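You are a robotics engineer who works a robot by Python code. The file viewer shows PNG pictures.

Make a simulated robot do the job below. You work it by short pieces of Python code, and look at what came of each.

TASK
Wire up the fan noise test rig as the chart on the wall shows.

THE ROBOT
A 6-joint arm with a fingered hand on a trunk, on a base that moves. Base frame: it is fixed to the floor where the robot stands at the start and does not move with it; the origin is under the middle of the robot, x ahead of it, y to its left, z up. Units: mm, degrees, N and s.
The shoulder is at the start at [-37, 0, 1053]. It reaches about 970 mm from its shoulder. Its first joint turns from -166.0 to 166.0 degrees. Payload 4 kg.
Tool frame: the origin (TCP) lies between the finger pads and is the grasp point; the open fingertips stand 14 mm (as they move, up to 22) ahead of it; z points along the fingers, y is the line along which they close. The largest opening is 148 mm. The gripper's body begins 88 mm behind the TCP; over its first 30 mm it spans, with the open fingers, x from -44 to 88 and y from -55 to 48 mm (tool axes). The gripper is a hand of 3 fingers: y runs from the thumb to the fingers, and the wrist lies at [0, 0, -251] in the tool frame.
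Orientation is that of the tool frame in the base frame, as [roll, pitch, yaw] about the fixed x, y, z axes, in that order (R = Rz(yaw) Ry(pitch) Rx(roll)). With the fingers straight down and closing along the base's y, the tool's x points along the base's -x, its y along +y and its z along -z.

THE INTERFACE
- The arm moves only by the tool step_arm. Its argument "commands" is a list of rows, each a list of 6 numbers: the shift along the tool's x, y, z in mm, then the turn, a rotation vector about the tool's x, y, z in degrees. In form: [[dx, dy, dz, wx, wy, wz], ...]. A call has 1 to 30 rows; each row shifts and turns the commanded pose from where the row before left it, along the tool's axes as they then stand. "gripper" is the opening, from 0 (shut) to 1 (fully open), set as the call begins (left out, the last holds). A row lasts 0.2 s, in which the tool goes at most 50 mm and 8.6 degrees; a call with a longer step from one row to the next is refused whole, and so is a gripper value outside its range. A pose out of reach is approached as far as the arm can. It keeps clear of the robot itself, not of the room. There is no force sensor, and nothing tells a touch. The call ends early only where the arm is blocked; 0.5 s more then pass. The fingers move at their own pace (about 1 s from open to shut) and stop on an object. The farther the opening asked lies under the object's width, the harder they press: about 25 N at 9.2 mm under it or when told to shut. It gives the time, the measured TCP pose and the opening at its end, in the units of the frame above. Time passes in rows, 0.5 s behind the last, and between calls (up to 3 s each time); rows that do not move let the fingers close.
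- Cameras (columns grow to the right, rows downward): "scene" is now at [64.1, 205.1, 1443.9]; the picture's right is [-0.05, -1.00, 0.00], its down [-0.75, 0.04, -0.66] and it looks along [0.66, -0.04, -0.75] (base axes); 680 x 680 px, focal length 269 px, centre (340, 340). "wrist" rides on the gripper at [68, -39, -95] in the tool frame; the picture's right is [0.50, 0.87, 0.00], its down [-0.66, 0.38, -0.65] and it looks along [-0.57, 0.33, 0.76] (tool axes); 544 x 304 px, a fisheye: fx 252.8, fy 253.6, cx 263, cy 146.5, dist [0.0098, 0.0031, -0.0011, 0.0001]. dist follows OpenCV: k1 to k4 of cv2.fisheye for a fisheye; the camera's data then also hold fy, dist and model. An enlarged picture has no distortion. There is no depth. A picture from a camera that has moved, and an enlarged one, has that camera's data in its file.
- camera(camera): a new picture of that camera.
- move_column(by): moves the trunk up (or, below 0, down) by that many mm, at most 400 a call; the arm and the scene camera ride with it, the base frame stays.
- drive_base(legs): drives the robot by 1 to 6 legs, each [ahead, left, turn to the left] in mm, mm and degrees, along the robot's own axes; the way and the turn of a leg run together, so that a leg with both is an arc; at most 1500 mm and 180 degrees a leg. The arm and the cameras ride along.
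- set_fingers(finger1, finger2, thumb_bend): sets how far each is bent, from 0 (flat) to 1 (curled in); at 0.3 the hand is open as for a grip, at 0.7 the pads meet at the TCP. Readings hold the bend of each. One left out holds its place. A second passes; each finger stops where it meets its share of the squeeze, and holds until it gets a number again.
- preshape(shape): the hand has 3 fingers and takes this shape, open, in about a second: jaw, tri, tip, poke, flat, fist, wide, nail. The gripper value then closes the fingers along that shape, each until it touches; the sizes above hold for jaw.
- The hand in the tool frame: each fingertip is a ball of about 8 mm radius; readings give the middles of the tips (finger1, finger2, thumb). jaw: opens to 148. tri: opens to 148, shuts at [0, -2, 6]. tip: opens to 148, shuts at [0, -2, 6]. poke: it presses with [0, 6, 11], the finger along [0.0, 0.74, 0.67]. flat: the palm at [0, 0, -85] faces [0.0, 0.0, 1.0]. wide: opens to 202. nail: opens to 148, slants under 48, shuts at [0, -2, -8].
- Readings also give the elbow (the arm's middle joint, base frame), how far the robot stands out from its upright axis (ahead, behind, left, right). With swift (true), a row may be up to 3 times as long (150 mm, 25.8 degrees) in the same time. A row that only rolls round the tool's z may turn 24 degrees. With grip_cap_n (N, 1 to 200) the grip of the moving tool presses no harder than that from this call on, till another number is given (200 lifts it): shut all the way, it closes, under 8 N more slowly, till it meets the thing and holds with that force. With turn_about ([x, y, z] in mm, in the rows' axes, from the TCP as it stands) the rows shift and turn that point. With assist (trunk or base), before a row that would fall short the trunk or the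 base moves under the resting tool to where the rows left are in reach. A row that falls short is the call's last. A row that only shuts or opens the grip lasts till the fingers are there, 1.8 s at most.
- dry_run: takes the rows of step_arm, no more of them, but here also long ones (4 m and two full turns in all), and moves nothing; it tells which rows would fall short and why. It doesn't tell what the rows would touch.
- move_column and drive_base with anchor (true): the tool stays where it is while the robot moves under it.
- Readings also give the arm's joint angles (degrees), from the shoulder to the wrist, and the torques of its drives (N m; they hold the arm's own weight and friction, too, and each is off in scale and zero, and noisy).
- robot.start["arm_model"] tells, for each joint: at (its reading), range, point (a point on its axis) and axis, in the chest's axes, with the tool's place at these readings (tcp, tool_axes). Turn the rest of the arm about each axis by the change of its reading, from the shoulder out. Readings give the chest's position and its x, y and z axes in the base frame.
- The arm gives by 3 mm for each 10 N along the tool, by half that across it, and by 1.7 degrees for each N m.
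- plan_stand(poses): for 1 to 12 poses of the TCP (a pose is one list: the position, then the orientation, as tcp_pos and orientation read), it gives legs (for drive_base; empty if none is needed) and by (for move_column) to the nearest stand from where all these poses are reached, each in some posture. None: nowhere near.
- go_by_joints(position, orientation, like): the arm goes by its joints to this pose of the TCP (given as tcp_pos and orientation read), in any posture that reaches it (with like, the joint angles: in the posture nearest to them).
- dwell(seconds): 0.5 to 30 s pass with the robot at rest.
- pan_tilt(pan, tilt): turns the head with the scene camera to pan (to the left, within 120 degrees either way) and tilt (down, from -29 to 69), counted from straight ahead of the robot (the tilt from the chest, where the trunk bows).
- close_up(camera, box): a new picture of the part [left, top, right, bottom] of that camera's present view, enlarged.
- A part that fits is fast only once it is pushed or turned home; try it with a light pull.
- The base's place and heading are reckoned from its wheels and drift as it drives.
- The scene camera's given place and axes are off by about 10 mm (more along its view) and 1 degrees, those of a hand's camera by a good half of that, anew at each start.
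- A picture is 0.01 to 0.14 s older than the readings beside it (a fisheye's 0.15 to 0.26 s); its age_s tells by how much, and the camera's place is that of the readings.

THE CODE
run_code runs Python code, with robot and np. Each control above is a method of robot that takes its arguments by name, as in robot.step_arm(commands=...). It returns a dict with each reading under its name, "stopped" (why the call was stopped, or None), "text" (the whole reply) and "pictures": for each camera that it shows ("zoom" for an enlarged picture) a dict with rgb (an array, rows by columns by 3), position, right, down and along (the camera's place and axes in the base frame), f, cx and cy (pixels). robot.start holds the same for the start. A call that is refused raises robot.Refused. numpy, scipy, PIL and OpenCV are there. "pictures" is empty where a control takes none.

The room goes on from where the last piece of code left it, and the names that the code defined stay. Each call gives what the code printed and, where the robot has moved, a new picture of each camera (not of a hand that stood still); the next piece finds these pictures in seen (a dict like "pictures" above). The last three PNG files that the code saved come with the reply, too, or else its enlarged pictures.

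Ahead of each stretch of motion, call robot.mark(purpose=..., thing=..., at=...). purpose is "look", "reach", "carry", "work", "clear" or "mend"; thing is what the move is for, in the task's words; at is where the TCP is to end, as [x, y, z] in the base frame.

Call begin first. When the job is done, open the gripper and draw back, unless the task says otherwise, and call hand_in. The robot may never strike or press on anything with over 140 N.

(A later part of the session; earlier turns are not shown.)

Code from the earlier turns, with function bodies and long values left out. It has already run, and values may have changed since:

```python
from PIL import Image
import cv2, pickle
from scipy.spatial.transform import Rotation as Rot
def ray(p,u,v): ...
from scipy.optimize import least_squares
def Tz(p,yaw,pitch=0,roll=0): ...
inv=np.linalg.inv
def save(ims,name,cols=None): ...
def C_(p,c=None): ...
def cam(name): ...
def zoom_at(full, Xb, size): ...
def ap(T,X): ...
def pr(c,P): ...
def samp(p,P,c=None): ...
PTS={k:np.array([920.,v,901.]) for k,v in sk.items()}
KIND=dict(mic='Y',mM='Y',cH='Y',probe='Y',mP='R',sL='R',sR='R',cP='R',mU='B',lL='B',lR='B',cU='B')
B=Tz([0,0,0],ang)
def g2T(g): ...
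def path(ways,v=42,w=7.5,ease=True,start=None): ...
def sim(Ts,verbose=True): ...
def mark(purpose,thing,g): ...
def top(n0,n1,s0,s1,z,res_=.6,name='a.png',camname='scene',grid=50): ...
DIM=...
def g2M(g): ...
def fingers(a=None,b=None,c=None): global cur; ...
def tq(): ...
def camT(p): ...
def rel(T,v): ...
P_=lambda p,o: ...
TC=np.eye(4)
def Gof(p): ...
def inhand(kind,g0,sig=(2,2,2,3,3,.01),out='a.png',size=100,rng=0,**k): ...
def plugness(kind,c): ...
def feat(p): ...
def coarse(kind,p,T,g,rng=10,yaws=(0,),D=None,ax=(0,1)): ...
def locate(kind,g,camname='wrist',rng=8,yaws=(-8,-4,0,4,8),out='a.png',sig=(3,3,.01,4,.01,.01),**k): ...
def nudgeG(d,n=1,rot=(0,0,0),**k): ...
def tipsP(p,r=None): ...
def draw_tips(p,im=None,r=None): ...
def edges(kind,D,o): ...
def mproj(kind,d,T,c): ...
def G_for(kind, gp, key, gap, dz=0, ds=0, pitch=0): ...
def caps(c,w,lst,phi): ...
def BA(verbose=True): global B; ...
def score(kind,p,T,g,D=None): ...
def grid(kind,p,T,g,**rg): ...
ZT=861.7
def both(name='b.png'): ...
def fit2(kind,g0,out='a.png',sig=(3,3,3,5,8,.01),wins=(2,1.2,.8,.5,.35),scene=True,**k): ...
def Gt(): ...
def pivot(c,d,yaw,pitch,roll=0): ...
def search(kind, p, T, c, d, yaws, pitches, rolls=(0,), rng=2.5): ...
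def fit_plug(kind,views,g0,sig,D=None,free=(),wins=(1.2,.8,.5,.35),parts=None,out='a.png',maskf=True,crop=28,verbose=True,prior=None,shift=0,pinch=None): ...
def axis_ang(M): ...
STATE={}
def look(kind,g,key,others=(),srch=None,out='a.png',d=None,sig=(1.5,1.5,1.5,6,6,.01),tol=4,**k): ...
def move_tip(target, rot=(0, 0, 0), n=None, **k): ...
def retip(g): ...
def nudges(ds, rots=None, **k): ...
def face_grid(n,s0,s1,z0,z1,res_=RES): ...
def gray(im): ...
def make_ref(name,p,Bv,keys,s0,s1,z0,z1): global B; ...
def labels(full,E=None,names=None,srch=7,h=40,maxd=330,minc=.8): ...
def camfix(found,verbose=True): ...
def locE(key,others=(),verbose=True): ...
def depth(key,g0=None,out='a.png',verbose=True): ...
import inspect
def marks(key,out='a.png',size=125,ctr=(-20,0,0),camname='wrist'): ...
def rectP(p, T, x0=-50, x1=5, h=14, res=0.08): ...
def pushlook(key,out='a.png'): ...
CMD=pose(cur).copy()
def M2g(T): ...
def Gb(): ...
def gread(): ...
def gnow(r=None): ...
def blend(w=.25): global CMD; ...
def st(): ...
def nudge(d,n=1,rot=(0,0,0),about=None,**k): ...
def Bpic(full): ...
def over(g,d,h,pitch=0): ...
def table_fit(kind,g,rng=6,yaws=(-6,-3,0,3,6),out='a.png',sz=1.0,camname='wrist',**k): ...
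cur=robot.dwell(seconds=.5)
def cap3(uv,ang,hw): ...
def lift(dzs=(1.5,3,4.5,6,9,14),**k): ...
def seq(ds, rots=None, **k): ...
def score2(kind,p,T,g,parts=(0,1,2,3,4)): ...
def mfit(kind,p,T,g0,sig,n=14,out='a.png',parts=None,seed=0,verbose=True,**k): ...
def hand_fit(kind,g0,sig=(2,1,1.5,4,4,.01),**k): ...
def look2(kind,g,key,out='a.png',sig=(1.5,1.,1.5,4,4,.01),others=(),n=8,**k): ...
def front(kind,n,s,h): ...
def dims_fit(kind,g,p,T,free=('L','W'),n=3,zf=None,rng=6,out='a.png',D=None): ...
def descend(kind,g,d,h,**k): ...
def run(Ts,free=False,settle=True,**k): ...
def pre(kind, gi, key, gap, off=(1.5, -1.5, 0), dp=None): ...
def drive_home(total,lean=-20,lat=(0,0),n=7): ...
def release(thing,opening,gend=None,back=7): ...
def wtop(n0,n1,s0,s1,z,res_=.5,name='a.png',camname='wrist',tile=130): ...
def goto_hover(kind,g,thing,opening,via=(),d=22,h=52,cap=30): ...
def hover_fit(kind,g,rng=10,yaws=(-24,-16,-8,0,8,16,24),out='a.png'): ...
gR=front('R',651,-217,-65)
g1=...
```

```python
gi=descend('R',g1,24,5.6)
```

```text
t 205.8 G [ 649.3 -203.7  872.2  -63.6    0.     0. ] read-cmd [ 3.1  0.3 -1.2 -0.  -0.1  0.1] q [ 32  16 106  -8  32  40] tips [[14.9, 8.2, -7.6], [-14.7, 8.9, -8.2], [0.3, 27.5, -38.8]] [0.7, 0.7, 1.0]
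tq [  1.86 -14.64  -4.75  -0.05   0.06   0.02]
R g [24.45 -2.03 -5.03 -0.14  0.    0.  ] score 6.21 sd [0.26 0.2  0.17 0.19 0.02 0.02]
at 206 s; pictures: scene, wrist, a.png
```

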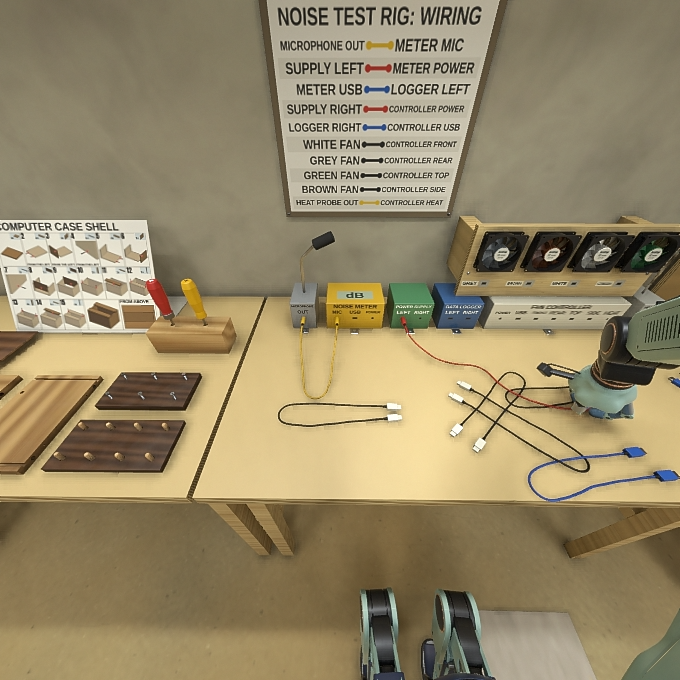

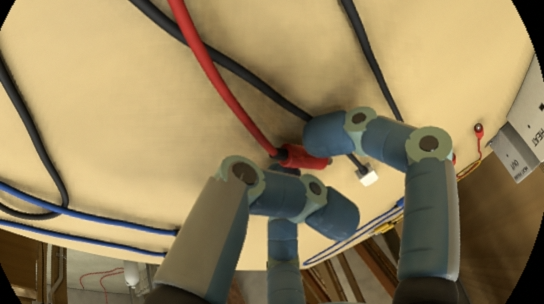

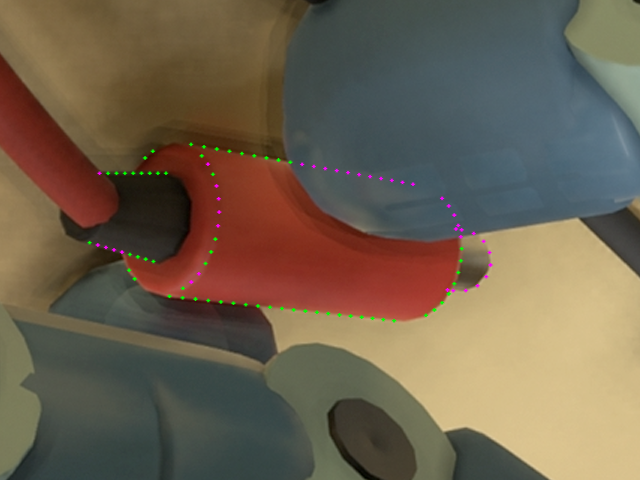

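```python
nudgeG([0,-2.2,0]);tq()
fingers(.97,None,.97);tq()
mark('carry','second plug of the red cable',gnow()+[0,0,12,0,0,0])
lift((2,5,9,12))
gi=hand_fit('R',[19,0,-4,0,-2,0],sig=(2,1.5,2.5,4,5,.01),parts=(0,2,4),n=8)
```

```text
t 206.7 G [ 647.4 -204.6  872.2  -63.6    0.    -0. ] read-cmd [ 2.8 -1.2 -0.  -0.  -0.1  0.2] q [ 32  16 106  -8  32  39] tips [[15.8, 8.9, -7.9], [-14.7, 8.9, -8.2], [-0.6, 28.0, -39.8]] [0.7, 0.7, 1.0]
tq [  1.86 -14.51  -5.1   -0.14   0.15   0.05]
t 207.8 G [ 647.4 -204.6  872.2  -63.6    0.    -0. ] read-cmd [ 2.4 -1.4 -0.5 -0.2 -0.1  0. ] q [ 32  16 106  -8  32  39] tips [[11.0, 3.3, -11.2], [-11.0, -0.9, -9.6], [-0.1, 28.0, -38.5]] [0.74, 0.75, 1.0]
tips in G [[-2.9, 11.0, 0.2], [-6.3, -11.0, -2.7], [10.9, -0.1, 34.3]]
tq [  1.43 -14.36  -5.43  -0.02   0.15   0.03]
t 208.9 G [ 647.4 -204.6  884.2  -63.6    0.     0. ] read-cmd [ 0.8  0.9 -1.4 -0.2 -0.1 -0.1] q [ 32  15 105  -8  33  39] tips [[11.0, 3.3, -11.2], [-11.0, -0.9, -9.6], [-0.3, 27.9, -37.9]] [0.74, 0.75, 1.0]
tq [  1.75 -15.98  -6.98  -0.06  -0.24   0.04]
[[-2.9, 11.0, 0.2], [-6.3, -11.0, -2.7], [11.0, -0.3, 33.7]]
R g [18.01 -0.2  -6.36 -1.86 -3.77  0.  ] score 3.55 sd [0.84 1.05 1.02 1.1  1.23 0.02]
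at 209 s; pictures: scene, wrist, a.png
```

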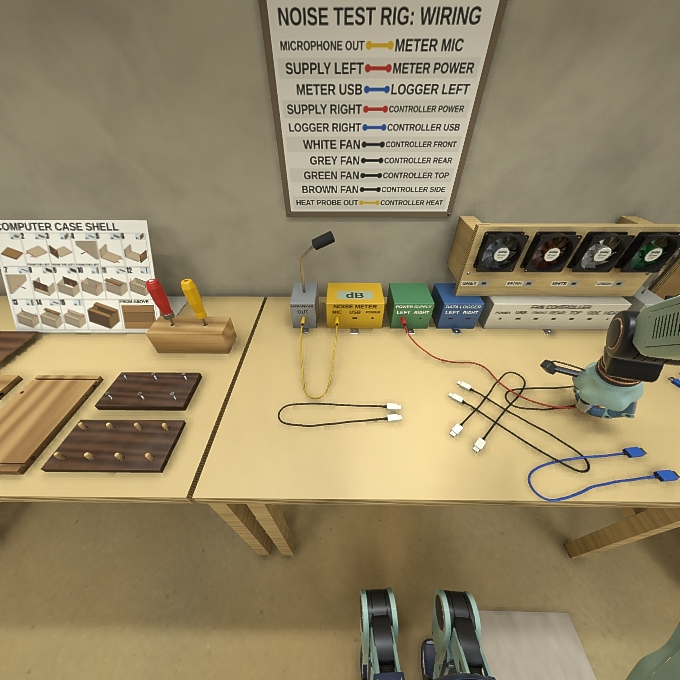

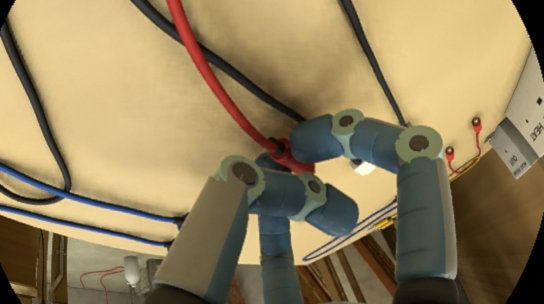

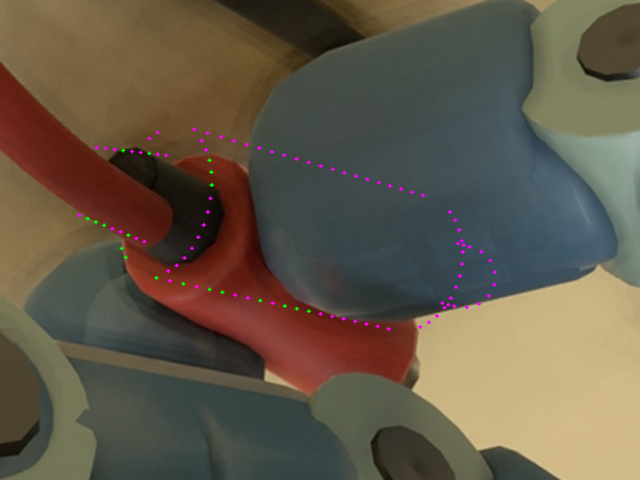

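```python
gi=hand_fit('R',[16,-7,-4,-22,-3,0],sig=(2.5,3,2.5,8,7,.01),parts=(0,2,4),n=14)
print(ap(inv(g2M(gi)),ap(inv(Gt()),np.array(cur['fingertips']))).round(1))
```

```text
R g [ 15.89  -7.97  -3.14 -21.46  -2.54   0.  ] score 5.37 sd [0.45 0.35 0.25 0.19 0.45 0.02]
[[-24.3  10.8   4.4]
 [-19.5 -11.    1.3]
 [ -5.7   5.4  37.1]]
at 209 s; pictures: a.png
```

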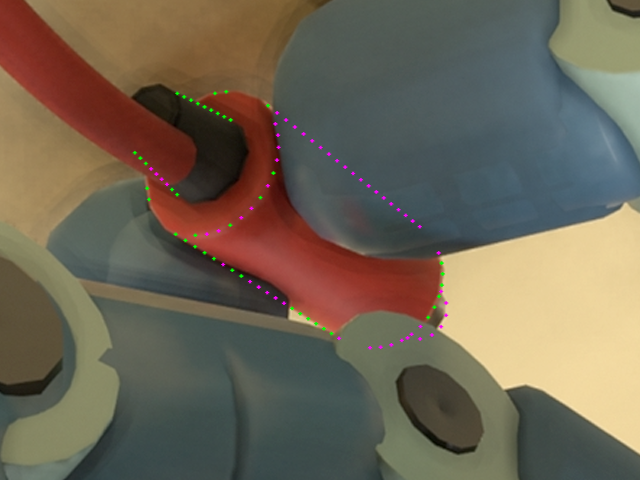

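```python
gpl=M2g(Gb()@g2M(gi));print(gpl)
g=gnow();mark('mend','second plug of the red cable',g+[-14,0,-13,0,0,0])
seq([[-9,0,-3],[-5,0,-7],[0,0,-3.2]],settle=True);tq()
gpl=M2g(Gb()@g2M(gi));gR=np.r_[gpl[:2],866.6,gpl[3],0,0];gh=over(gR,22,42);g=gnow()
run([CMD,g2T(g+[0,0,20,0,0,0])]+path([gh],start=g+[0,0,20,0,0,0],v=20,w=8,ease=False)[1:],gripper=.118,free=True,settle=False)
fingers(None,1.0,None);blend(.3)
g1=hover_fit('R',gR,rng=8)
```

```text
[ 647.29 -222.41  881.08  -85.07   -2.54   -0.  ]
t 209.8 G [ 633.4 -204.6  871.   -63.6    0.     0. ] read-cmd [ 1.8  0.9 -0.1 -0.2 -0.2 -0.1] q [ 33  14 108  -8  30  38] tips [[11.0, 3.3, -11.2], [-10.5, -0.5, -11.1], [-0.3, 27.9, -37.9]] [0.74, 0.75, 1.0]
tq [  1.18 -14.17  -5.99   0.02  -0.01   0.03]
t 211.2 G [ 631.4 -200.6  908.3  -85.1   -0.     0.1] read-cmd [ 0.  -0.3 -1.   0.  -0.1  0.1] q [ 31  13 102 -15  43  66] tips [[14.6, 8.4, -8.2], [-14.8, 7.7, -7.3], [0.4, -15.5, -8.2]] [0.71, 0.71, 0.6]
t 212.5 G [ 631.4 -200.6  908.3  -85.1   -0.     0.1] read-cmd [ 0.2 -0.6 -1.3  0.1  0.   0. ] q [ 31  13 102 -15  43  65] tips [[13.4, 7.9, -8.1], [-14.1, 8.1, -7.8], [-0.5, 27.4, -38.4]] [0.71, 0.71, 1.0]
tips in G [[2.4, 13.4, -1.1], [2.7, -14.1, -1.3], [10.4, -0.5, 34.0]]
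R g [ 621.31 -223.37  868.1  -114.05    0.      0.  ] score 6.94 sd [0.14 0.23 0.22 0.1  0.02 0.02]
table by vision 862.1
at 213 s; pictures: scene, wrist, a.png
```

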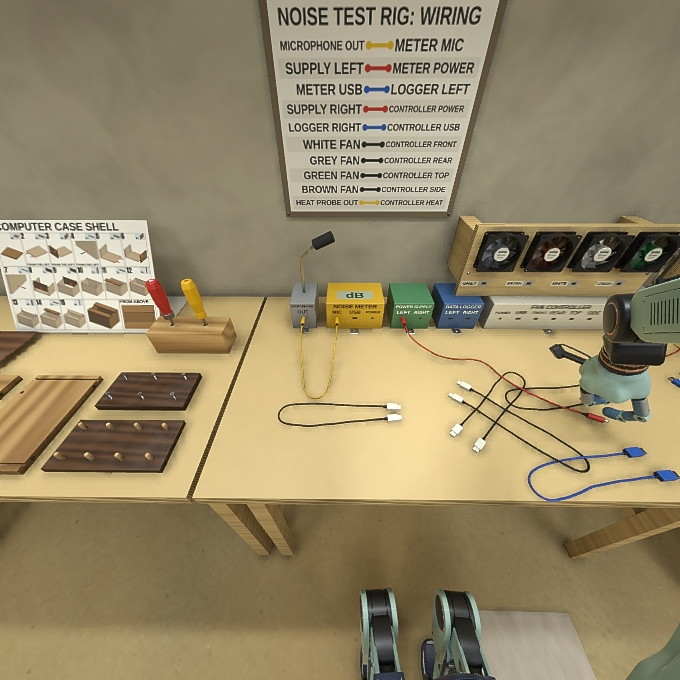

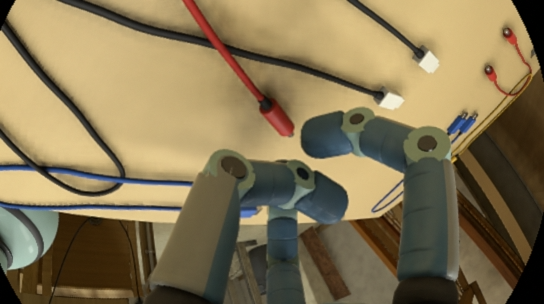

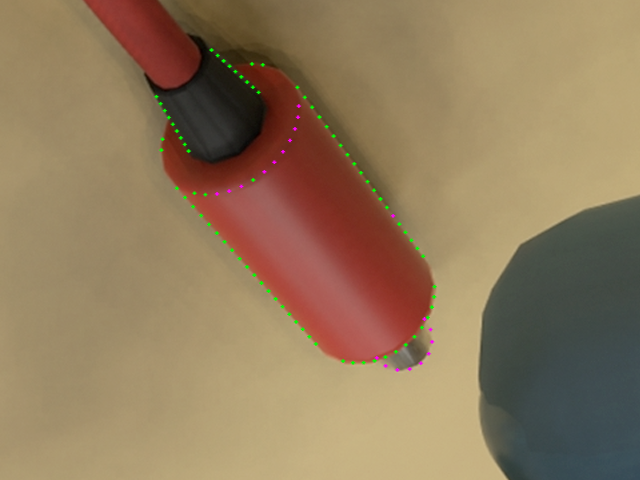

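```python
def descend(kind,g,d,h,**k):
    gh=over(g,d,h);g0=gnow();mid=over(g,d,h+13);Ts=path([mid,gh],v=k.pop('v',14),w=8)
    if not sim(Ts,False)[0]:print('LIMIT');sim(Ts);return
    run(Ts,**k);tq()
    return hand_fit(kind,[d,0,-h,0,0,0],sig=(1.5,1.5,1.5,1.5,.01,.01),n=6,parts=(0,2,4) if kind in'YR' else None)
gi=descend('R',g1,21.5,5.5)
```

```text
t 214.2 G [ 630.1 -203.7  873.6 -114.     0.     0. ] read-cmd [ 1.7 -1.5 -1.3 -0.1  0.1  0.2] q [ 29  22  95 -18  53  96] tips [[13.4, 7.9, -8.1], [-14.1, 8.1, -7.8], [-0.5, 27.4, -38.4]] [0.71, 0.71, 1.0]
tq [  2.03 -18.32  -6.75  -0.23  -0.05   0.02]
R g [21.89 -0.62 -6.41  0.72  0.    0.  ] score 5.61 sd [0.24 0.2  0.18 0.17 0.02 0.02]
at 214 s; pictures: scene, wrist, a.png
```

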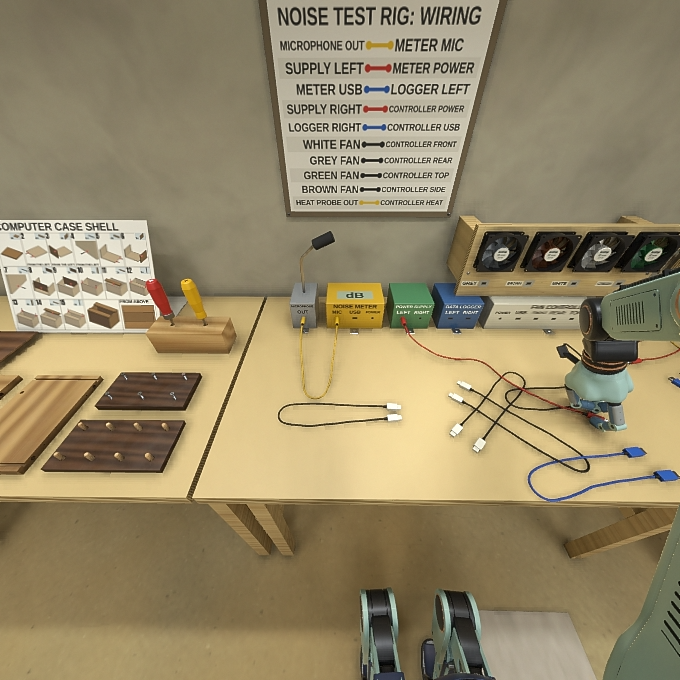

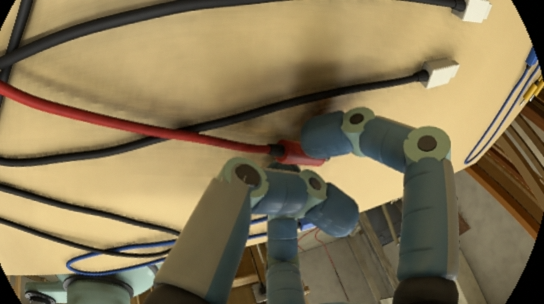

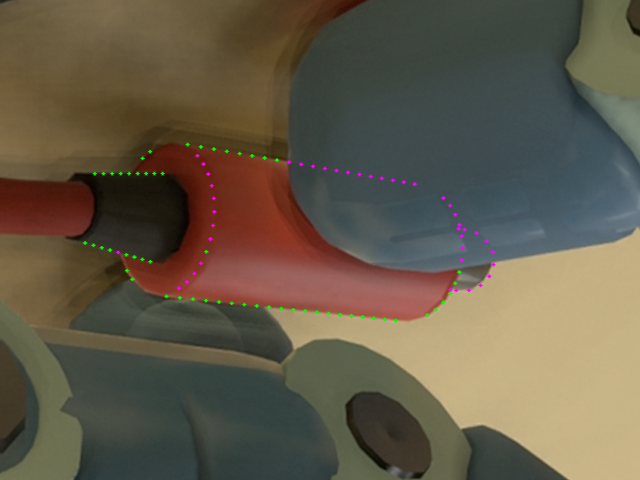

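```python
def grab(kind,gi,h,thing,d=None,g0=None):
    nudgeG([0 if d is None else gi[0]-d,gi[1]-gi[0]*np.sin(np.radians(gi[3])),gi[2]+h],settle=False);tq()
    fingers(.97,None,.97);tq()
    mark('carry',thing,gnow()+[0,0,12,0,0,0]);lift((2,5,9,12))
    g=hand_fit(kind,g0 or [(d or gi[0])-5,0,-3,0,-2,0],sig=(2,1.5,2,5,5,.01 if kind in'YR' else 3),parts=(0,2,4) if kind in'YR' else None,n=8)
    print('tips in plug',ap(inv(g2M(g)),ap(inv(Gt()),np.array(cur['fingertips'])))[:2].round(1).tolist());return g
gi=grab('R',gi,4.1,'second plug of the red cable')
```

```text
t 215.0 G [ 629.3 -203.4  871.3 -114.     0.     0. ] read-cmd [ 2.1 -0.6 -1.2 -0.1  0.1  0.2] q [ 29  22  95 -18  53  97] tips [[13.4, 7.9, -8.1], [-14.1, 8.1, -7.8], [-0.5, 27.4, -38.4]] [0.71, 0.71, 1.0]
tq [  1.57 -18.02  -6.7   -0.2    0.04   0.04]
t 216.2 G [ 629.3 -203.4  871.3 -114.     0.     0. ] read-cmd [ 1.7 -0.7 -0.7 -0.1  0.1  0.2] q [ 29  21  95 -18  53  96] tips [[11.9, 1.6, -8.5], [-10.8, 2.8, -8.8], [-0.5, 27.4, -38.4]] [0.73, 0.74, 1.0]
tips in G [[-3.6, 11.9, -2.9], [-2.6, -10.8, -2.2], [10.4, -0.5, 34.0]]
tq [  1.21 -16.69  -5.82   0.03   0.07   0.06]
t 217.3 G [ 629.3 -203.4  883.3 -114.     0.     0. ] read-cmd [ 2.6  1.2 -1.1 -0.1  0.1  0.2] q [ 29  21  94 -18  54  96] tips [[11.9, 1.6, -8.5], [-10.8, 2.8, -8.8], [-0.2, 27.7, -39.9]] [0.73, 0.74, 1.0]
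tq [  1.2  -17.72  -6.88  -0.36   0.11   0.08]
[[-3.6, 11.9, -2.9], [-2.6, -10.8, -2.2], [10.2, -0.2, 35.5]]
R g [15.97  1.09 -3.44  1.31 -2.32  0.  ] score 6.55 sd [0.32 0.22 0.19 0.29 0.33 0.02]
tips in plug [[-19.3, 11.2, 1.3], [-18.8, -11.5, 2.0]]
at 218 s; pictures: scene, wrist, a.png
```

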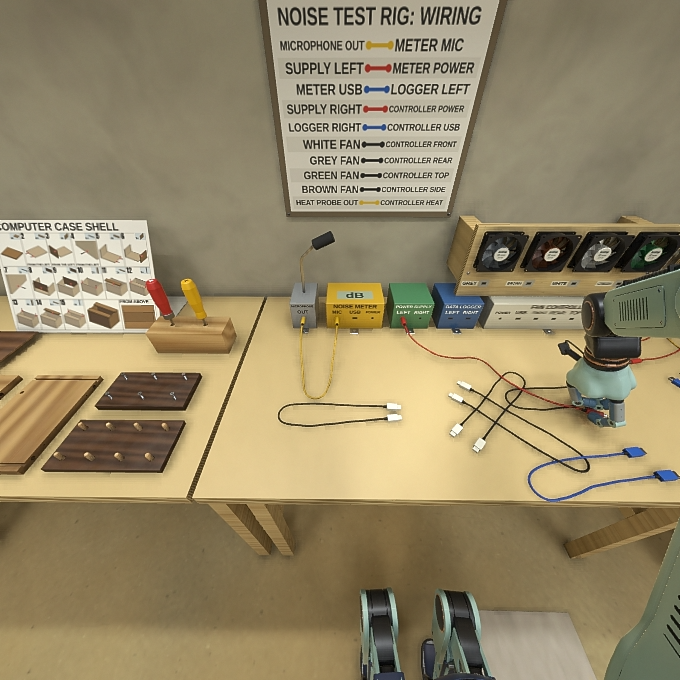

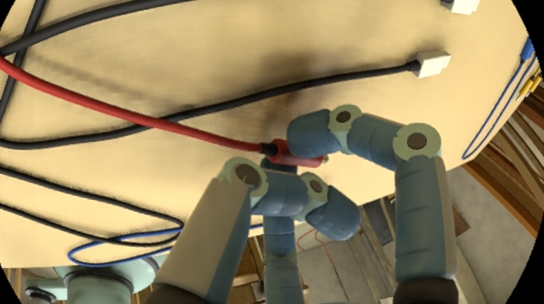

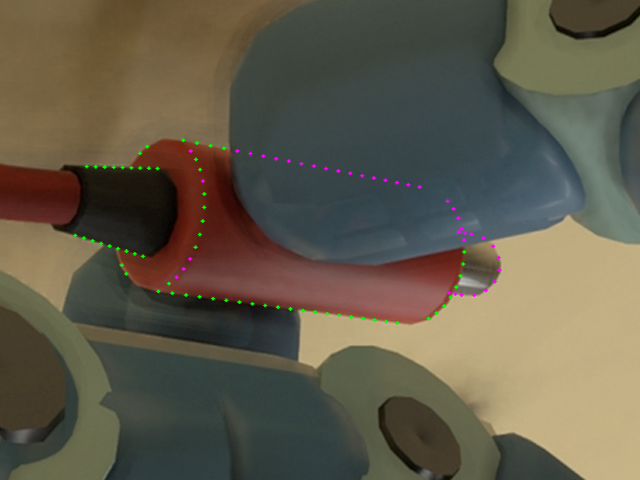

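```python
def carry(kind,gi,key,thing,via,gap=14,off=(1.8,-2.3,-.8),v=44,pitchmax=2.5,**k):
    gt=pre(kind,gi,key,gap,off)
    if gt[4]>pitchmax:
        tp=ap(g2M(gt)@g2M(gi),[DIM[kind]['Lp'],0,0]);gt[4]=pitchmax;gt[:3]+=tp-ap(g2M(gt)@g2M(gi),[DIM[kind]['Lp'],0,0])
    Ts=path([*via,gt+[-42,0,9,0,0,0],gt],v=v,w=8);ok,Q=sim(Ts)
    if not ok:return gi
    mark('carry',thing,gt);run(Ts,free=True);tq()
    return look2(kind,gi,key,sig=(1.5,1.2,1.5,5,5,.01 if kind in'YR' else 3),n=10,parts=(0,2,4) if kind in'YR' else None,**k)
gi=carry('R',gi,'mP','second plug of the red cable to METER POWER',[[635,-170,925,-98],[670,0,960,-48],[760,180,945,-8]])
```

```text
sim ok True n 18 end [-12.  31.  69.  -8.  52.  17.   0.] min [-13.  -1.  69. -18.  40.  17.   0.] max [ 29.  31. 112.  -8.  54.  96.   0.] min|J6| 40.0 maxstep [ 4.  7. 11.  1.  4.  7.]
t 221.8 G [879.4 234.7 905.2  -1.4   2.3  -0.1] read-cmd [ 1.6  0.1 -1.5 -0.2  0.1 -0.1] q [-12  31  68  -8  51  17] tips [[11.9, 1.6, -8.5], [-10.8, 2.8, -8.8], [-0.2, 27.7, -39.9]] [0.73, 0.74, 1.0]
tq [ -1.1  -21.85  -7.6   -0.11  -0.38   0.09]
camfix ['mP'] + 33 [ 2.18 -0.33 -0.28 -0.01 -0.07 -0.31] sd [0.22 0.13 0.33] res [0.3 1.1] out 0
R g [16.1   0.62 -2.77 -0.06 -4.22  0.  ] score 7.14 sd [0.31 0.22 0.18 0.26 0.3  0.02]
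tip-socket [-13.72  -0.7   -0.39] plug ypr [-1.8 -2.  -0.2] G [-37.7  -0.6   2.7] vis-cmd [ 2.9 -2.2 -1.7] pinch in plug [-19.1  -0.1   1.6]
at 222 s; pictures: scene, wrist, a.png
```

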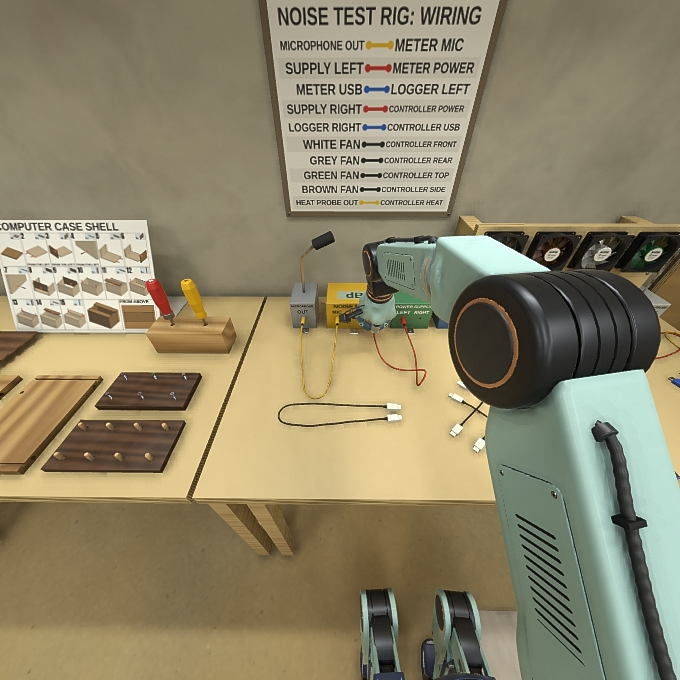

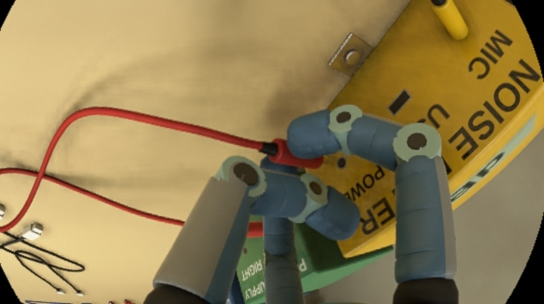

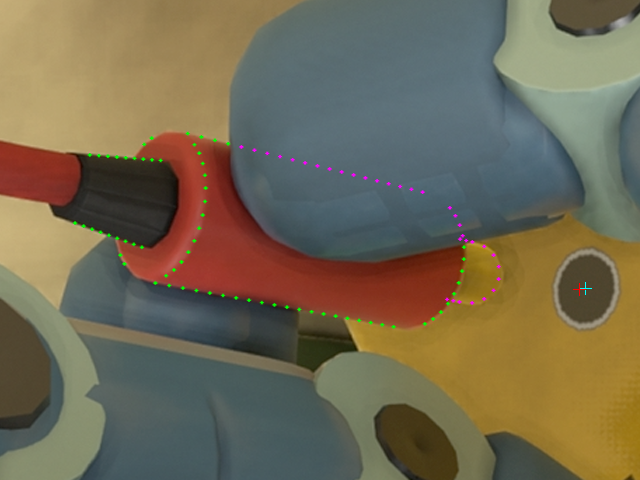

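```python
def enter(kind,key,thing,depth_=3.,rot=None,bias=(0,-.3),**k):
    # square up while closing in, then feed the tip slowly to depth_ past the mouth
    e=STATE['ang'];rot=np.array(rot if rot is not None else (-e[2] if kind in'BK' else 0,0,-e[0]),float)
    tp=STATE['tip']+PTS[key];Gp=STATE['GB'][:3,3];R=Rot.from_rotvec(np.radians(rot)).as_matrix()
    d=PTS[key]+np.array([-4.,*bias])-(Gp+R@(tp-Gp));n=int(np.ceil((depth_+4)/2.2));lat=d*[0,1,1];a=d*[1,0,0]
    mark('work',thing,gnow()+np.r_[d+[depth_+19,0,2],0,-20,0])
    seq([a*.55+lat*.8,a*.45+lat*.2]+[[(depth_+4)/n,0,0]]*n,[rot*.7,rot*.3]+[(0,0,0)]*n);tq()
    return look2(kind,STATE['g'],key,sig=(1.2,.7,.7,2.5,2.5,.01 if kind in'YR' else 1.5),n=4,parts=(0,2,4),**k)
gi=enter('R','mP','red plug into METER POWER')
```

```text
t 223.4 G [896.1 234.6 905.3   0.5   2.3  -0.1] read-cmd [-0.6  0.4 -1.4 -0.1  0.2 -0. ] q [-12  34  63  -7  54  14] tips [[12.8, 2.1, -10.4], [-10.8, 1.4, -9.1], [-0.2, 27.7, -39.9]] [0.74, 0.74, 1.0]
tq [ -0.45 -23.26  -8.63  -0.16  -0.96   0.06]
camfix [] + 20 [ 0.45 -1.07 -1.3  -0.14  0.03 -0.14] sd [0.29 0.23 0.34] res [0.3 1.4] out 0
R g [15.73 -0.52 -2.56 -3.18 -4.28  0.  ] score 6.72 sd [0.33 0.24 0.19 0.27 0.34 0.02]
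tip-socket [ 0.55 -0.31 -0.37] plug ypr [-3.1 -2.  -0.4] G [-23.    0.6   2.6] vis-cmd [ 0.8 -0.9 -1.9] pinch in plug [-19.6   0.4   2.3]
at 223 s; pictures: scene, wrist, a.png
```

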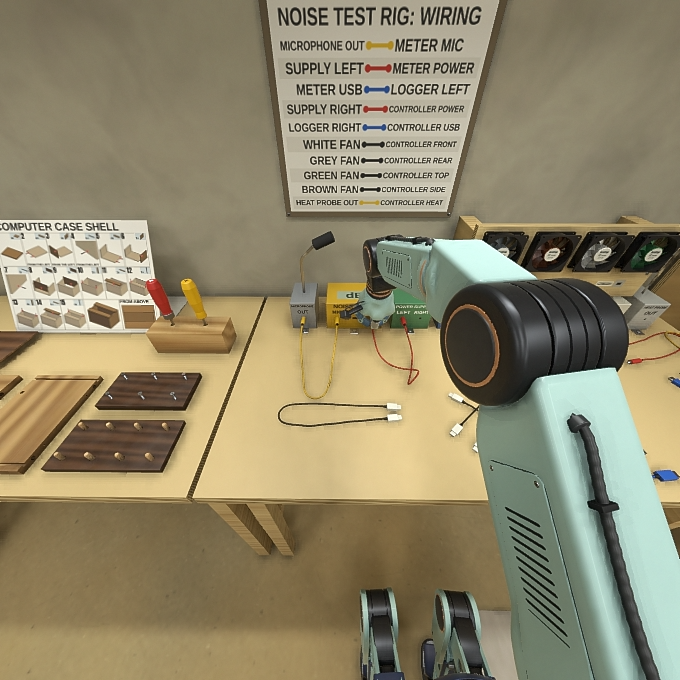

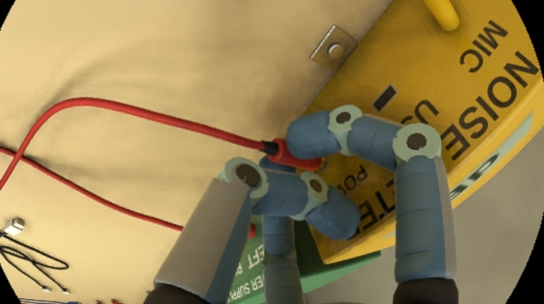

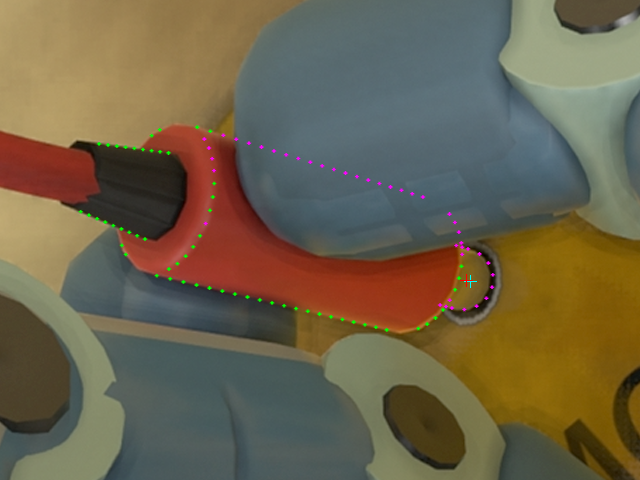

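```python
def drive_home(extra=8.5,lean=-20,first=2.2,n=7,lat=None):
    kind=KIND[STATE['key']];D=DIM[kind];gap=D['Lp']-D.get('c',0)-STATE['tip'][0]
    q=STATE['q'];pin=ap(STATE['M'],[q[0],0,0])-PTS[STATE['key']];lat=-pin*[0,1,1] if lat is None else np.r_[0,lat];print('gap',round(gap,1),'lat',lat.round(1))
    tp=ap(inv(Gt()),np.array(cur['fingertips']))[:2].mean(0)+[-2,0,-1.5];total=gap+extra
    T=CMD.copy();Gp=ap(T@Gt(),tp);Ts=[T]
    for f,x in [(0,first)]+[(i/n,first+(total-first)*i/n) for i in range(1,n+1)]:
        R=Rot.from_rotvec(B[:3,:3]@np.radians([0,lean,0])*f).as_matrix();E=np.eye(4);E[:3,:3]=R;E[:3,3]=Gp-R@Gp+B[:3,:3]@(np.array([x,0,0])+lat*(.8 if f==0 else 1));Ts.append(E@T)
    if not sim(Ts,False)[0]:print('LIMIT');sim(Ts);return
    run(Ts);tq();return depth(STATE['key'])
drive_home()
```

```text
gap 7.4 lat [ 0.  -1.2  1.3]
t 225.4 G [910.7 233.4 908.5   0.5 -17.7  -0.3] read-cmd [-1.  -0.2 -1.8  0.2  0.3 -0.3] q [-13  27  84 -25  23  30] tips [[11.7, -2.1, -11.6], [-11.7, -2.2, -11.0], [0.1, 27.9, -41.0]] [0.75, 0.75, 1.0]
tq [  0.1  -25.04 -12.54  -0.59  -2.51   0.05]
gap 0.5 g [-0.5   0.82  0.7   3.96  0.21  0.  ] score 5.3 G [-9.46 -1.58  5.28] tips [[-16.9, 10.1, 1.6], [-16.6, -13.3, 1.2]] nlab 21
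at 225 s; pictures: scene, wrist, a.png
```

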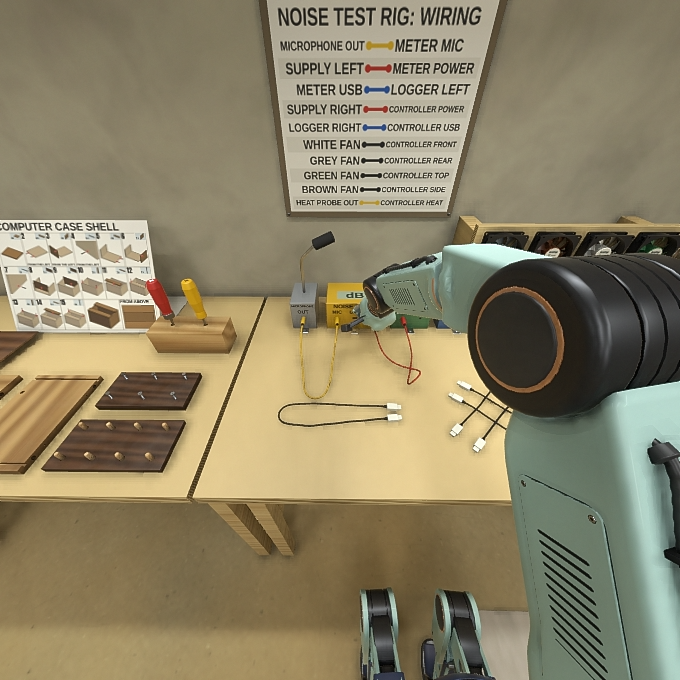

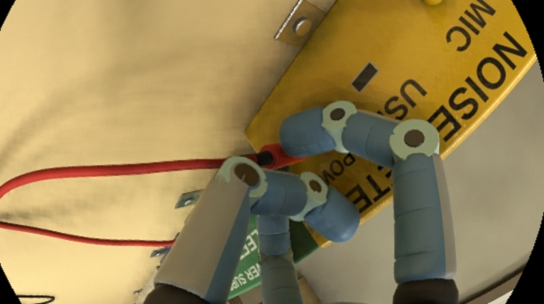

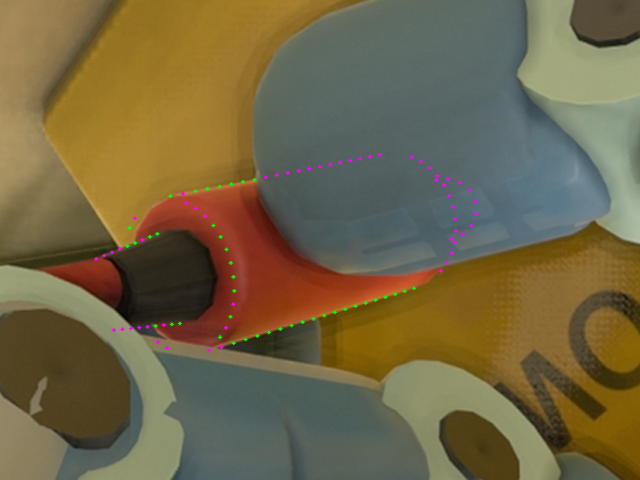

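```python
release('red plug in METER POWER',.155)
depth('mP',out='b.png')
```

```text
t 226.0 G [903.7 233.4 908.5   0.5 -17.7  -0.3] read-cmd [ 1.3 -0.1 -3.3  0.3  0.2 -0.2] q [-13  26  85 -26  22  32] tips [[12.1, 0.2, -9.4], [-11.5, 0.6, -9.8], [0.1, 27.3, -40.7]] [0.74, 0.74, 1.0]
t 227.3 G [858.8 233.6 956.2   0.1   0.    0.1] read-cmd [ 0.2  0.6 -1.   0.2  0.1  0.2] q [-13  24  74  -8  51  15] tips [[16.3, 10.5, -8.3], [-16.5, 9.9, -7.6], [0.0, -19.3, -7.4]] [0.69, 0.69, 0.57]
gap 4.47 g [-4.47 -1.9  -1.98 -4.41 11.21  0.  ] score 5.5 G [-59.5   -0.83  54.83] tips [[-54.7, 15.5, 54.9], [-55.0, -17.3, 53.9]] nlab 40
at 227 s; pictures: scene, wrist, b.png
```

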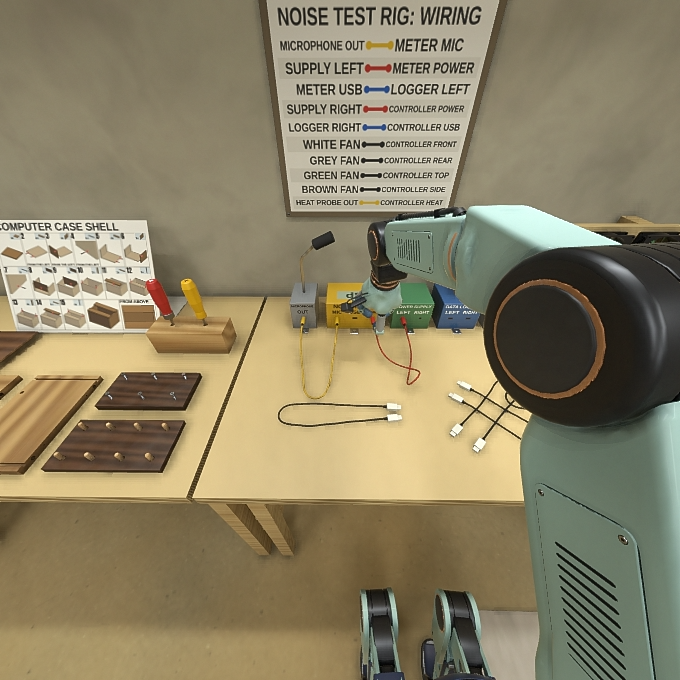

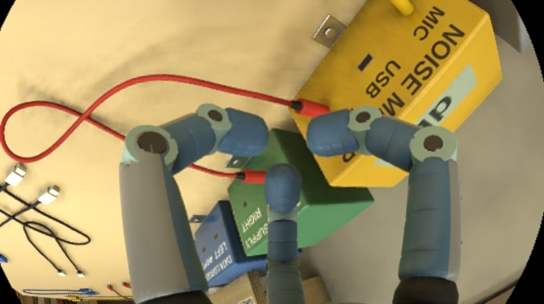

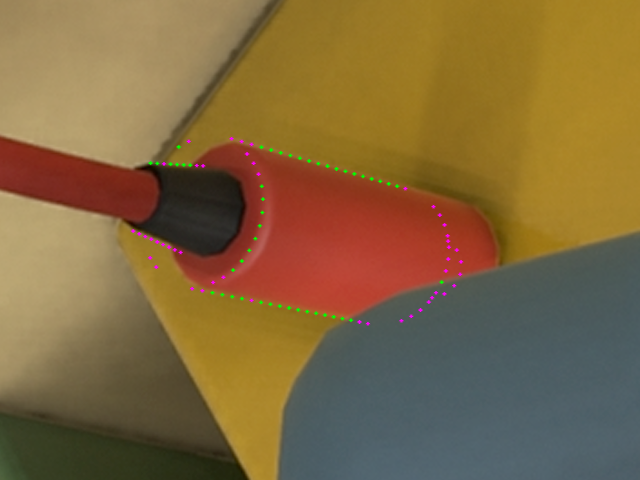

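```python
def depth(key,out='a.png',gaps=None,camname='wrist'):
    kind=KIND[key];full,E,fd=locE(key,verbose=False);T=B@inv(E)@Tz(PTS[key],0);p=zoom_at(full,ap(T,[-16,0,0]),115);Lp=DIM[kind]['Lp'];cand=[];parts=(0,2,4)
    for gp in (np.arange(-1,Lp,.5) if gaps is None else gaps):
        for yw in(-4,-2,0,2,4):
            for pt in(-4,-2,0,2,4):
                g=np.array([0,0,0,yw,pt,0.]);g[:3]=-g2M(g)[:3,0]*gp;cand.append((score2(kind,p,T,g,parts)-.005*(yw*yw+pt*pt),g))
    cand.sort(key=lambda a:-a[0]);res_=[]
    for _,g in cand[:4]+[(0,np.zeros(6))]:
        g1,D,ims=fit_plug(kind,[(p,T)],g,(2,.5,.5,2.5,2.5,2 if kind in'BK' else .01),out=None,wins=(1.,.6,.35,.3),parts=parts,verbose=False);res_.append((score2(kind,p,T,g1,parts),g1,ims[0]))
    s_,g,im=max(res_,key=lambda a:a[0]);tips=ap(inv(T)@camT(full)@inv(TC),np.array(cur['fingertips']))
    o=ap(inv(T),p['position']);v=-o/np.linalg.norm(o);k=-(g[1:3]@v[1:])/(v[1:]@v[1:]);gc=-(g[0]+k*v[0])
    if out:save(im,out)
    GB=E@inv(B)@Gof(full);STATE.update(GB=GB,gap=gc,key=key,gs=g)
    print(key,'gap',round(-g[0],2),'on axis',round(gc,2),'g',g.round(1),'score',round(s_,1),'G',(GB[:3,3]-PTS[key]).round(1),'tips',tips[:2].round(1).tolist(),'nlab',len(fd));return gc
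depth('mP',out='b.png')
top(460,800,-300,160,ZT+3,0.5,'a.png')
```

```text
mP gap -1.6 on axis -1.58 g [ 1.6 -0.3  0.1  3.7 -1.7  0. ] score 5.8 G [-59.5  -0.8  54.8] tips [[-54.7, 15.5, 54.9], [-55.0, -17.3, 53.9]] nlab 40
px->n=800-0.5*y, s=160-0.5*x
at 227 s; pictures: b.png, a.png
```

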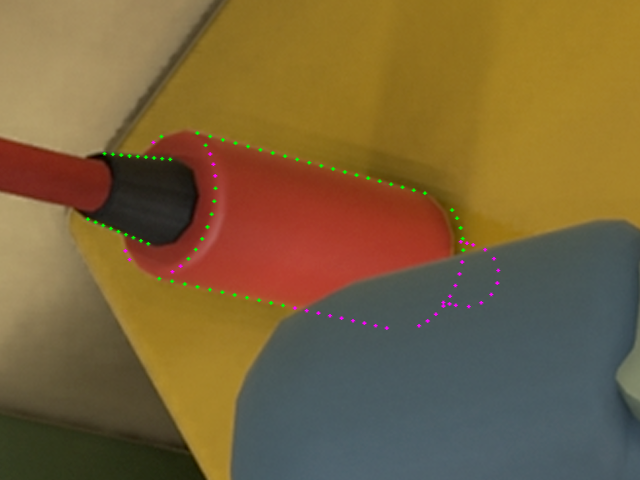

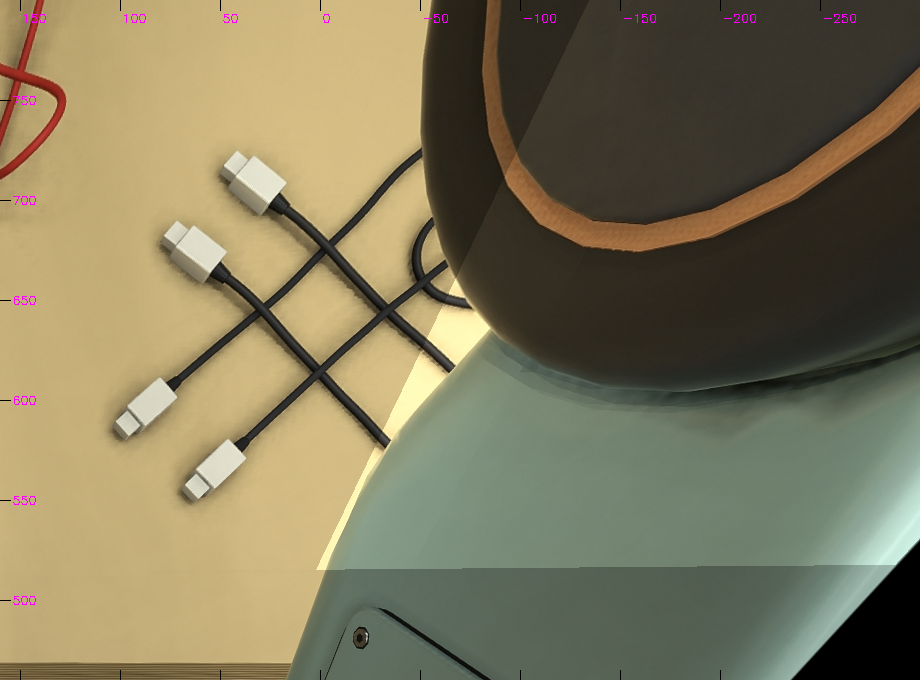

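```python
gB=np.array([516,-270,865.7,-85,0,0])
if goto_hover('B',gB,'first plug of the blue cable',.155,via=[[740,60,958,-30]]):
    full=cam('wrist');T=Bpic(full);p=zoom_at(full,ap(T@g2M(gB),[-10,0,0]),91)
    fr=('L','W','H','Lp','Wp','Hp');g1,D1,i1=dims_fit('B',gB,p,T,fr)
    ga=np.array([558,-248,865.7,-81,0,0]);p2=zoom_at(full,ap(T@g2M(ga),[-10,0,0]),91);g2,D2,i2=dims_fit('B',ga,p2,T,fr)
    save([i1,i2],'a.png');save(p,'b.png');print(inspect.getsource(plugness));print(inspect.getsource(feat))
```

```text
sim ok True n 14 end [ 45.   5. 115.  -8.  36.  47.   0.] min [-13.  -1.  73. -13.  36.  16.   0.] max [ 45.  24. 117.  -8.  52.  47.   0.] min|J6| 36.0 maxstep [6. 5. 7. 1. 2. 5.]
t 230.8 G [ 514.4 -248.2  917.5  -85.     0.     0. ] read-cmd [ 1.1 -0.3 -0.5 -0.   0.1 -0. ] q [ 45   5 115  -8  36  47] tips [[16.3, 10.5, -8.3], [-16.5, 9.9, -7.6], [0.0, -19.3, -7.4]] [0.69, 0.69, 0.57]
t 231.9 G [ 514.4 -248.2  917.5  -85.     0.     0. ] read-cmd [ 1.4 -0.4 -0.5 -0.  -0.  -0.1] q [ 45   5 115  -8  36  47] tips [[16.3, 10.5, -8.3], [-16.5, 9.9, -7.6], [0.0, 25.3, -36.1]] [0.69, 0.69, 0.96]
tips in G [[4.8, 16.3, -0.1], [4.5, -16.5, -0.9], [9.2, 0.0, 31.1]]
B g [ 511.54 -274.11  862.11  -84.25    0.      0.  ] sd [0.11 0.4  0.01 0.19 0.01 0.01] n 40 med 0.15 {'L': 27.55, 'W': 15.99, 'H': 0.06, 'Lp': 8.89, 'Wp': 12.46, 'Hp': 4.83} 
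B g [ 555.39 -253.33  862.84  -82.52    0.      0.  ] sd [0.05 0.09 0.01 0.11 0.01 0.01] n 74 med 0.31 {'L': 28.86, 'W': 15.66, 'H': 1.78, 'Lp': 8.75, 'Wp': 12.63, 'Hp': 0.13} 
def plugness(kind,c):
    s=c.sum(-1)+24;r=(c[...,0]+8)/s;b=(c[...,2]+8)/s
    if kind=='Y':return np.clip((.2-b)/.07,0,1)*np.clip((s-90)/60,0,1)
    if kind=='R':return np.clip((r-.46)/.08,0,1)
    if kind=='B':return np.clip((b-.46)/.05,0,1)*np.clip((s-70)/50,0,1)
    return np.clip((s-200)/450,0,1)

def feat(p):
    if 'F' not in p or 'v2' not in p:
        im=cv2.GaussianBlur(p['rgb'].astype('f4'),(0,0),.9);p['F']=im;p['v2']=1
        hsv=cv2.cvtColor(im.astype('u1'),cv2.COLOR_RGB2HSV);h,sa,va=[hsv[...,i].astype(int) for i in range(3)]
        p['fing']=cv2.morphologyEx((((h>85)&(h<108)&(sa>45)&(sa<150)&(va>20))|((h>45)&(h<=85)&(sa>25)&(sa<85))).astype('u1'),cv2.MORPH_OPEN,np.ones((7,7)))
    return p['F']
at 232 s; pictures: scene, wrist, a.png, b.png
```

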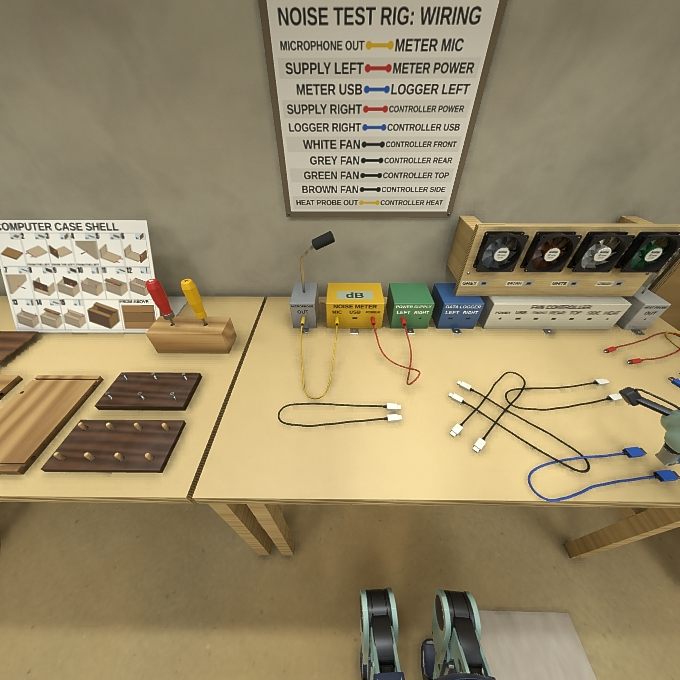

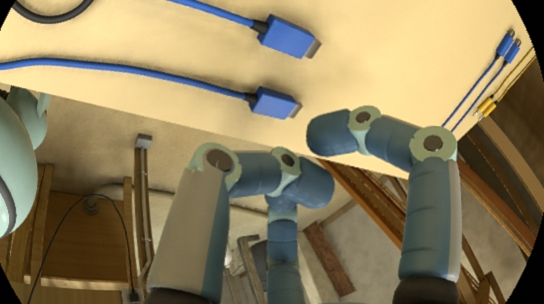

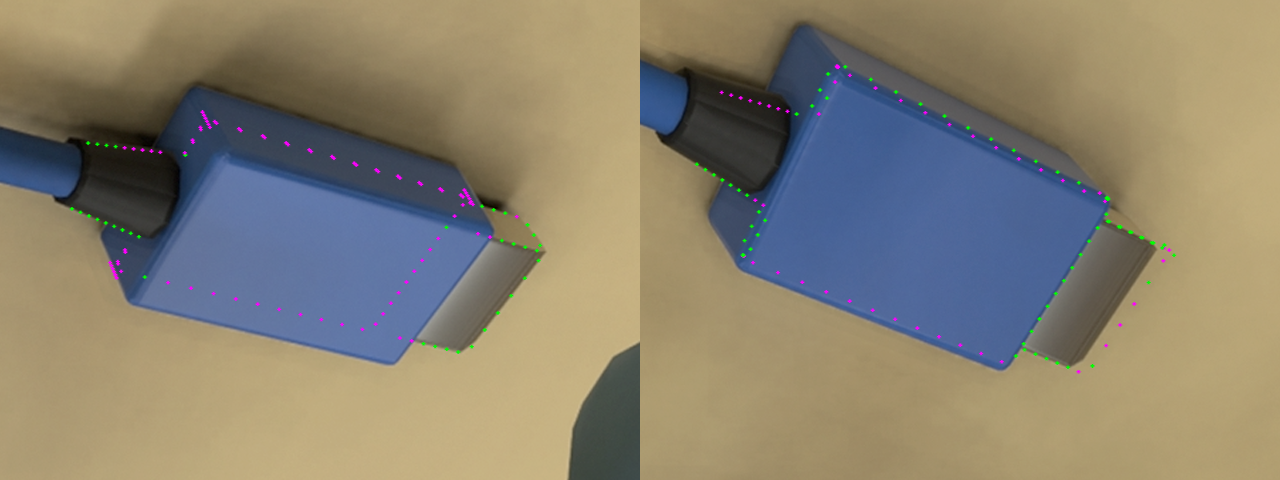

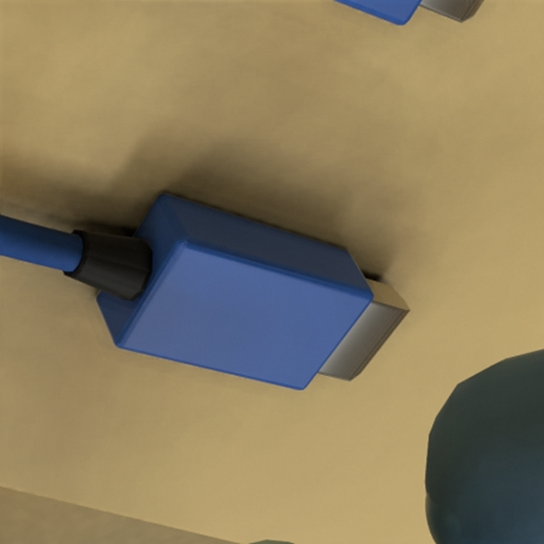

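```python
hsv=cv2.cvtColor(cv2.GaussianBlur(p['rgb'],(0,0),2),cv2.COLOR_RGB2HSV)
for nm,(x,y) in dict(top=(240,310),side=(260,240),rear=(158,225),cable=(30,240),f1=(490,430),f2=(520,520),table=(400,150)).items():print(nm,p['rgb'][y,x],hsv[y,x])
c=C_(p)
obs=[((0,1,1,0),(374,297)),((0,-1,1,0),(303,391)),((-1,-1,1,0),(115,347)),((-1,1,1,0),(184,243)),((-1,1,-1,0),(162,191)),((0,1,-1,0),(347,246)),((-1,-1,-1,0),(94,297))]
def f_(x):
    M=T@g2M([x[0],x[1],ZT+x[5]/2,x[2],0,0]);return np.concatenate([pr(c,ap(M,[a*x[3],b*x[4]/2,cc*x[5]/2]))-uv for (a,b,cc,_),uv in obs])
s=least_squares(f_,[516,-270,-85,28,16,8]);print(s.x,np.abs(s.fun).max())
M=T@g2M([s.x[0],s.x[1],ZT+s.x[5]/2,s.x[2],0,0])
for uv in((409,311),(350,381),(319,373),(373,301)):
    o,d=ray(c,*uv);o=ap(inv(M),o);d=inv(M)[:3,:3]@d;print(uv,(o+d*(2.25-o[2])/d[2]).round(2),(o+d*(1.4-o[2])/d[2]).round(2))
```

```text
top [ 78  98 146] [111 118 145]
side [40 47 64] [110  94  65]
rear [30 44 65] [108 139  64]
cable [23 39 65] [108 166  66]
f1 [46 54 50] [73 42 55]
f2 [49 64 72] [100  84  70]
table [162 141  95] [ 21 105 163]
[ 513.87 -270.47  -84.29   26.84   15.29    8.86] 2.5054771973241827
(409, 311) [8.17 5.75 2.25] [9.03 5.25 1.4 ]
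(350, 381) [ 7.52 -6.07  2.25] [ 8.37 -6.66  1.4 ]
(319, 373) [ 2.4  -6.    2.25] [ 3.22 -6.58  1.4 ]
(373, 301) [2.37 5.7  2.25] [3.19 5.21 1.4 ]
at 232 s; pictures: none, as the robot has not moved
```

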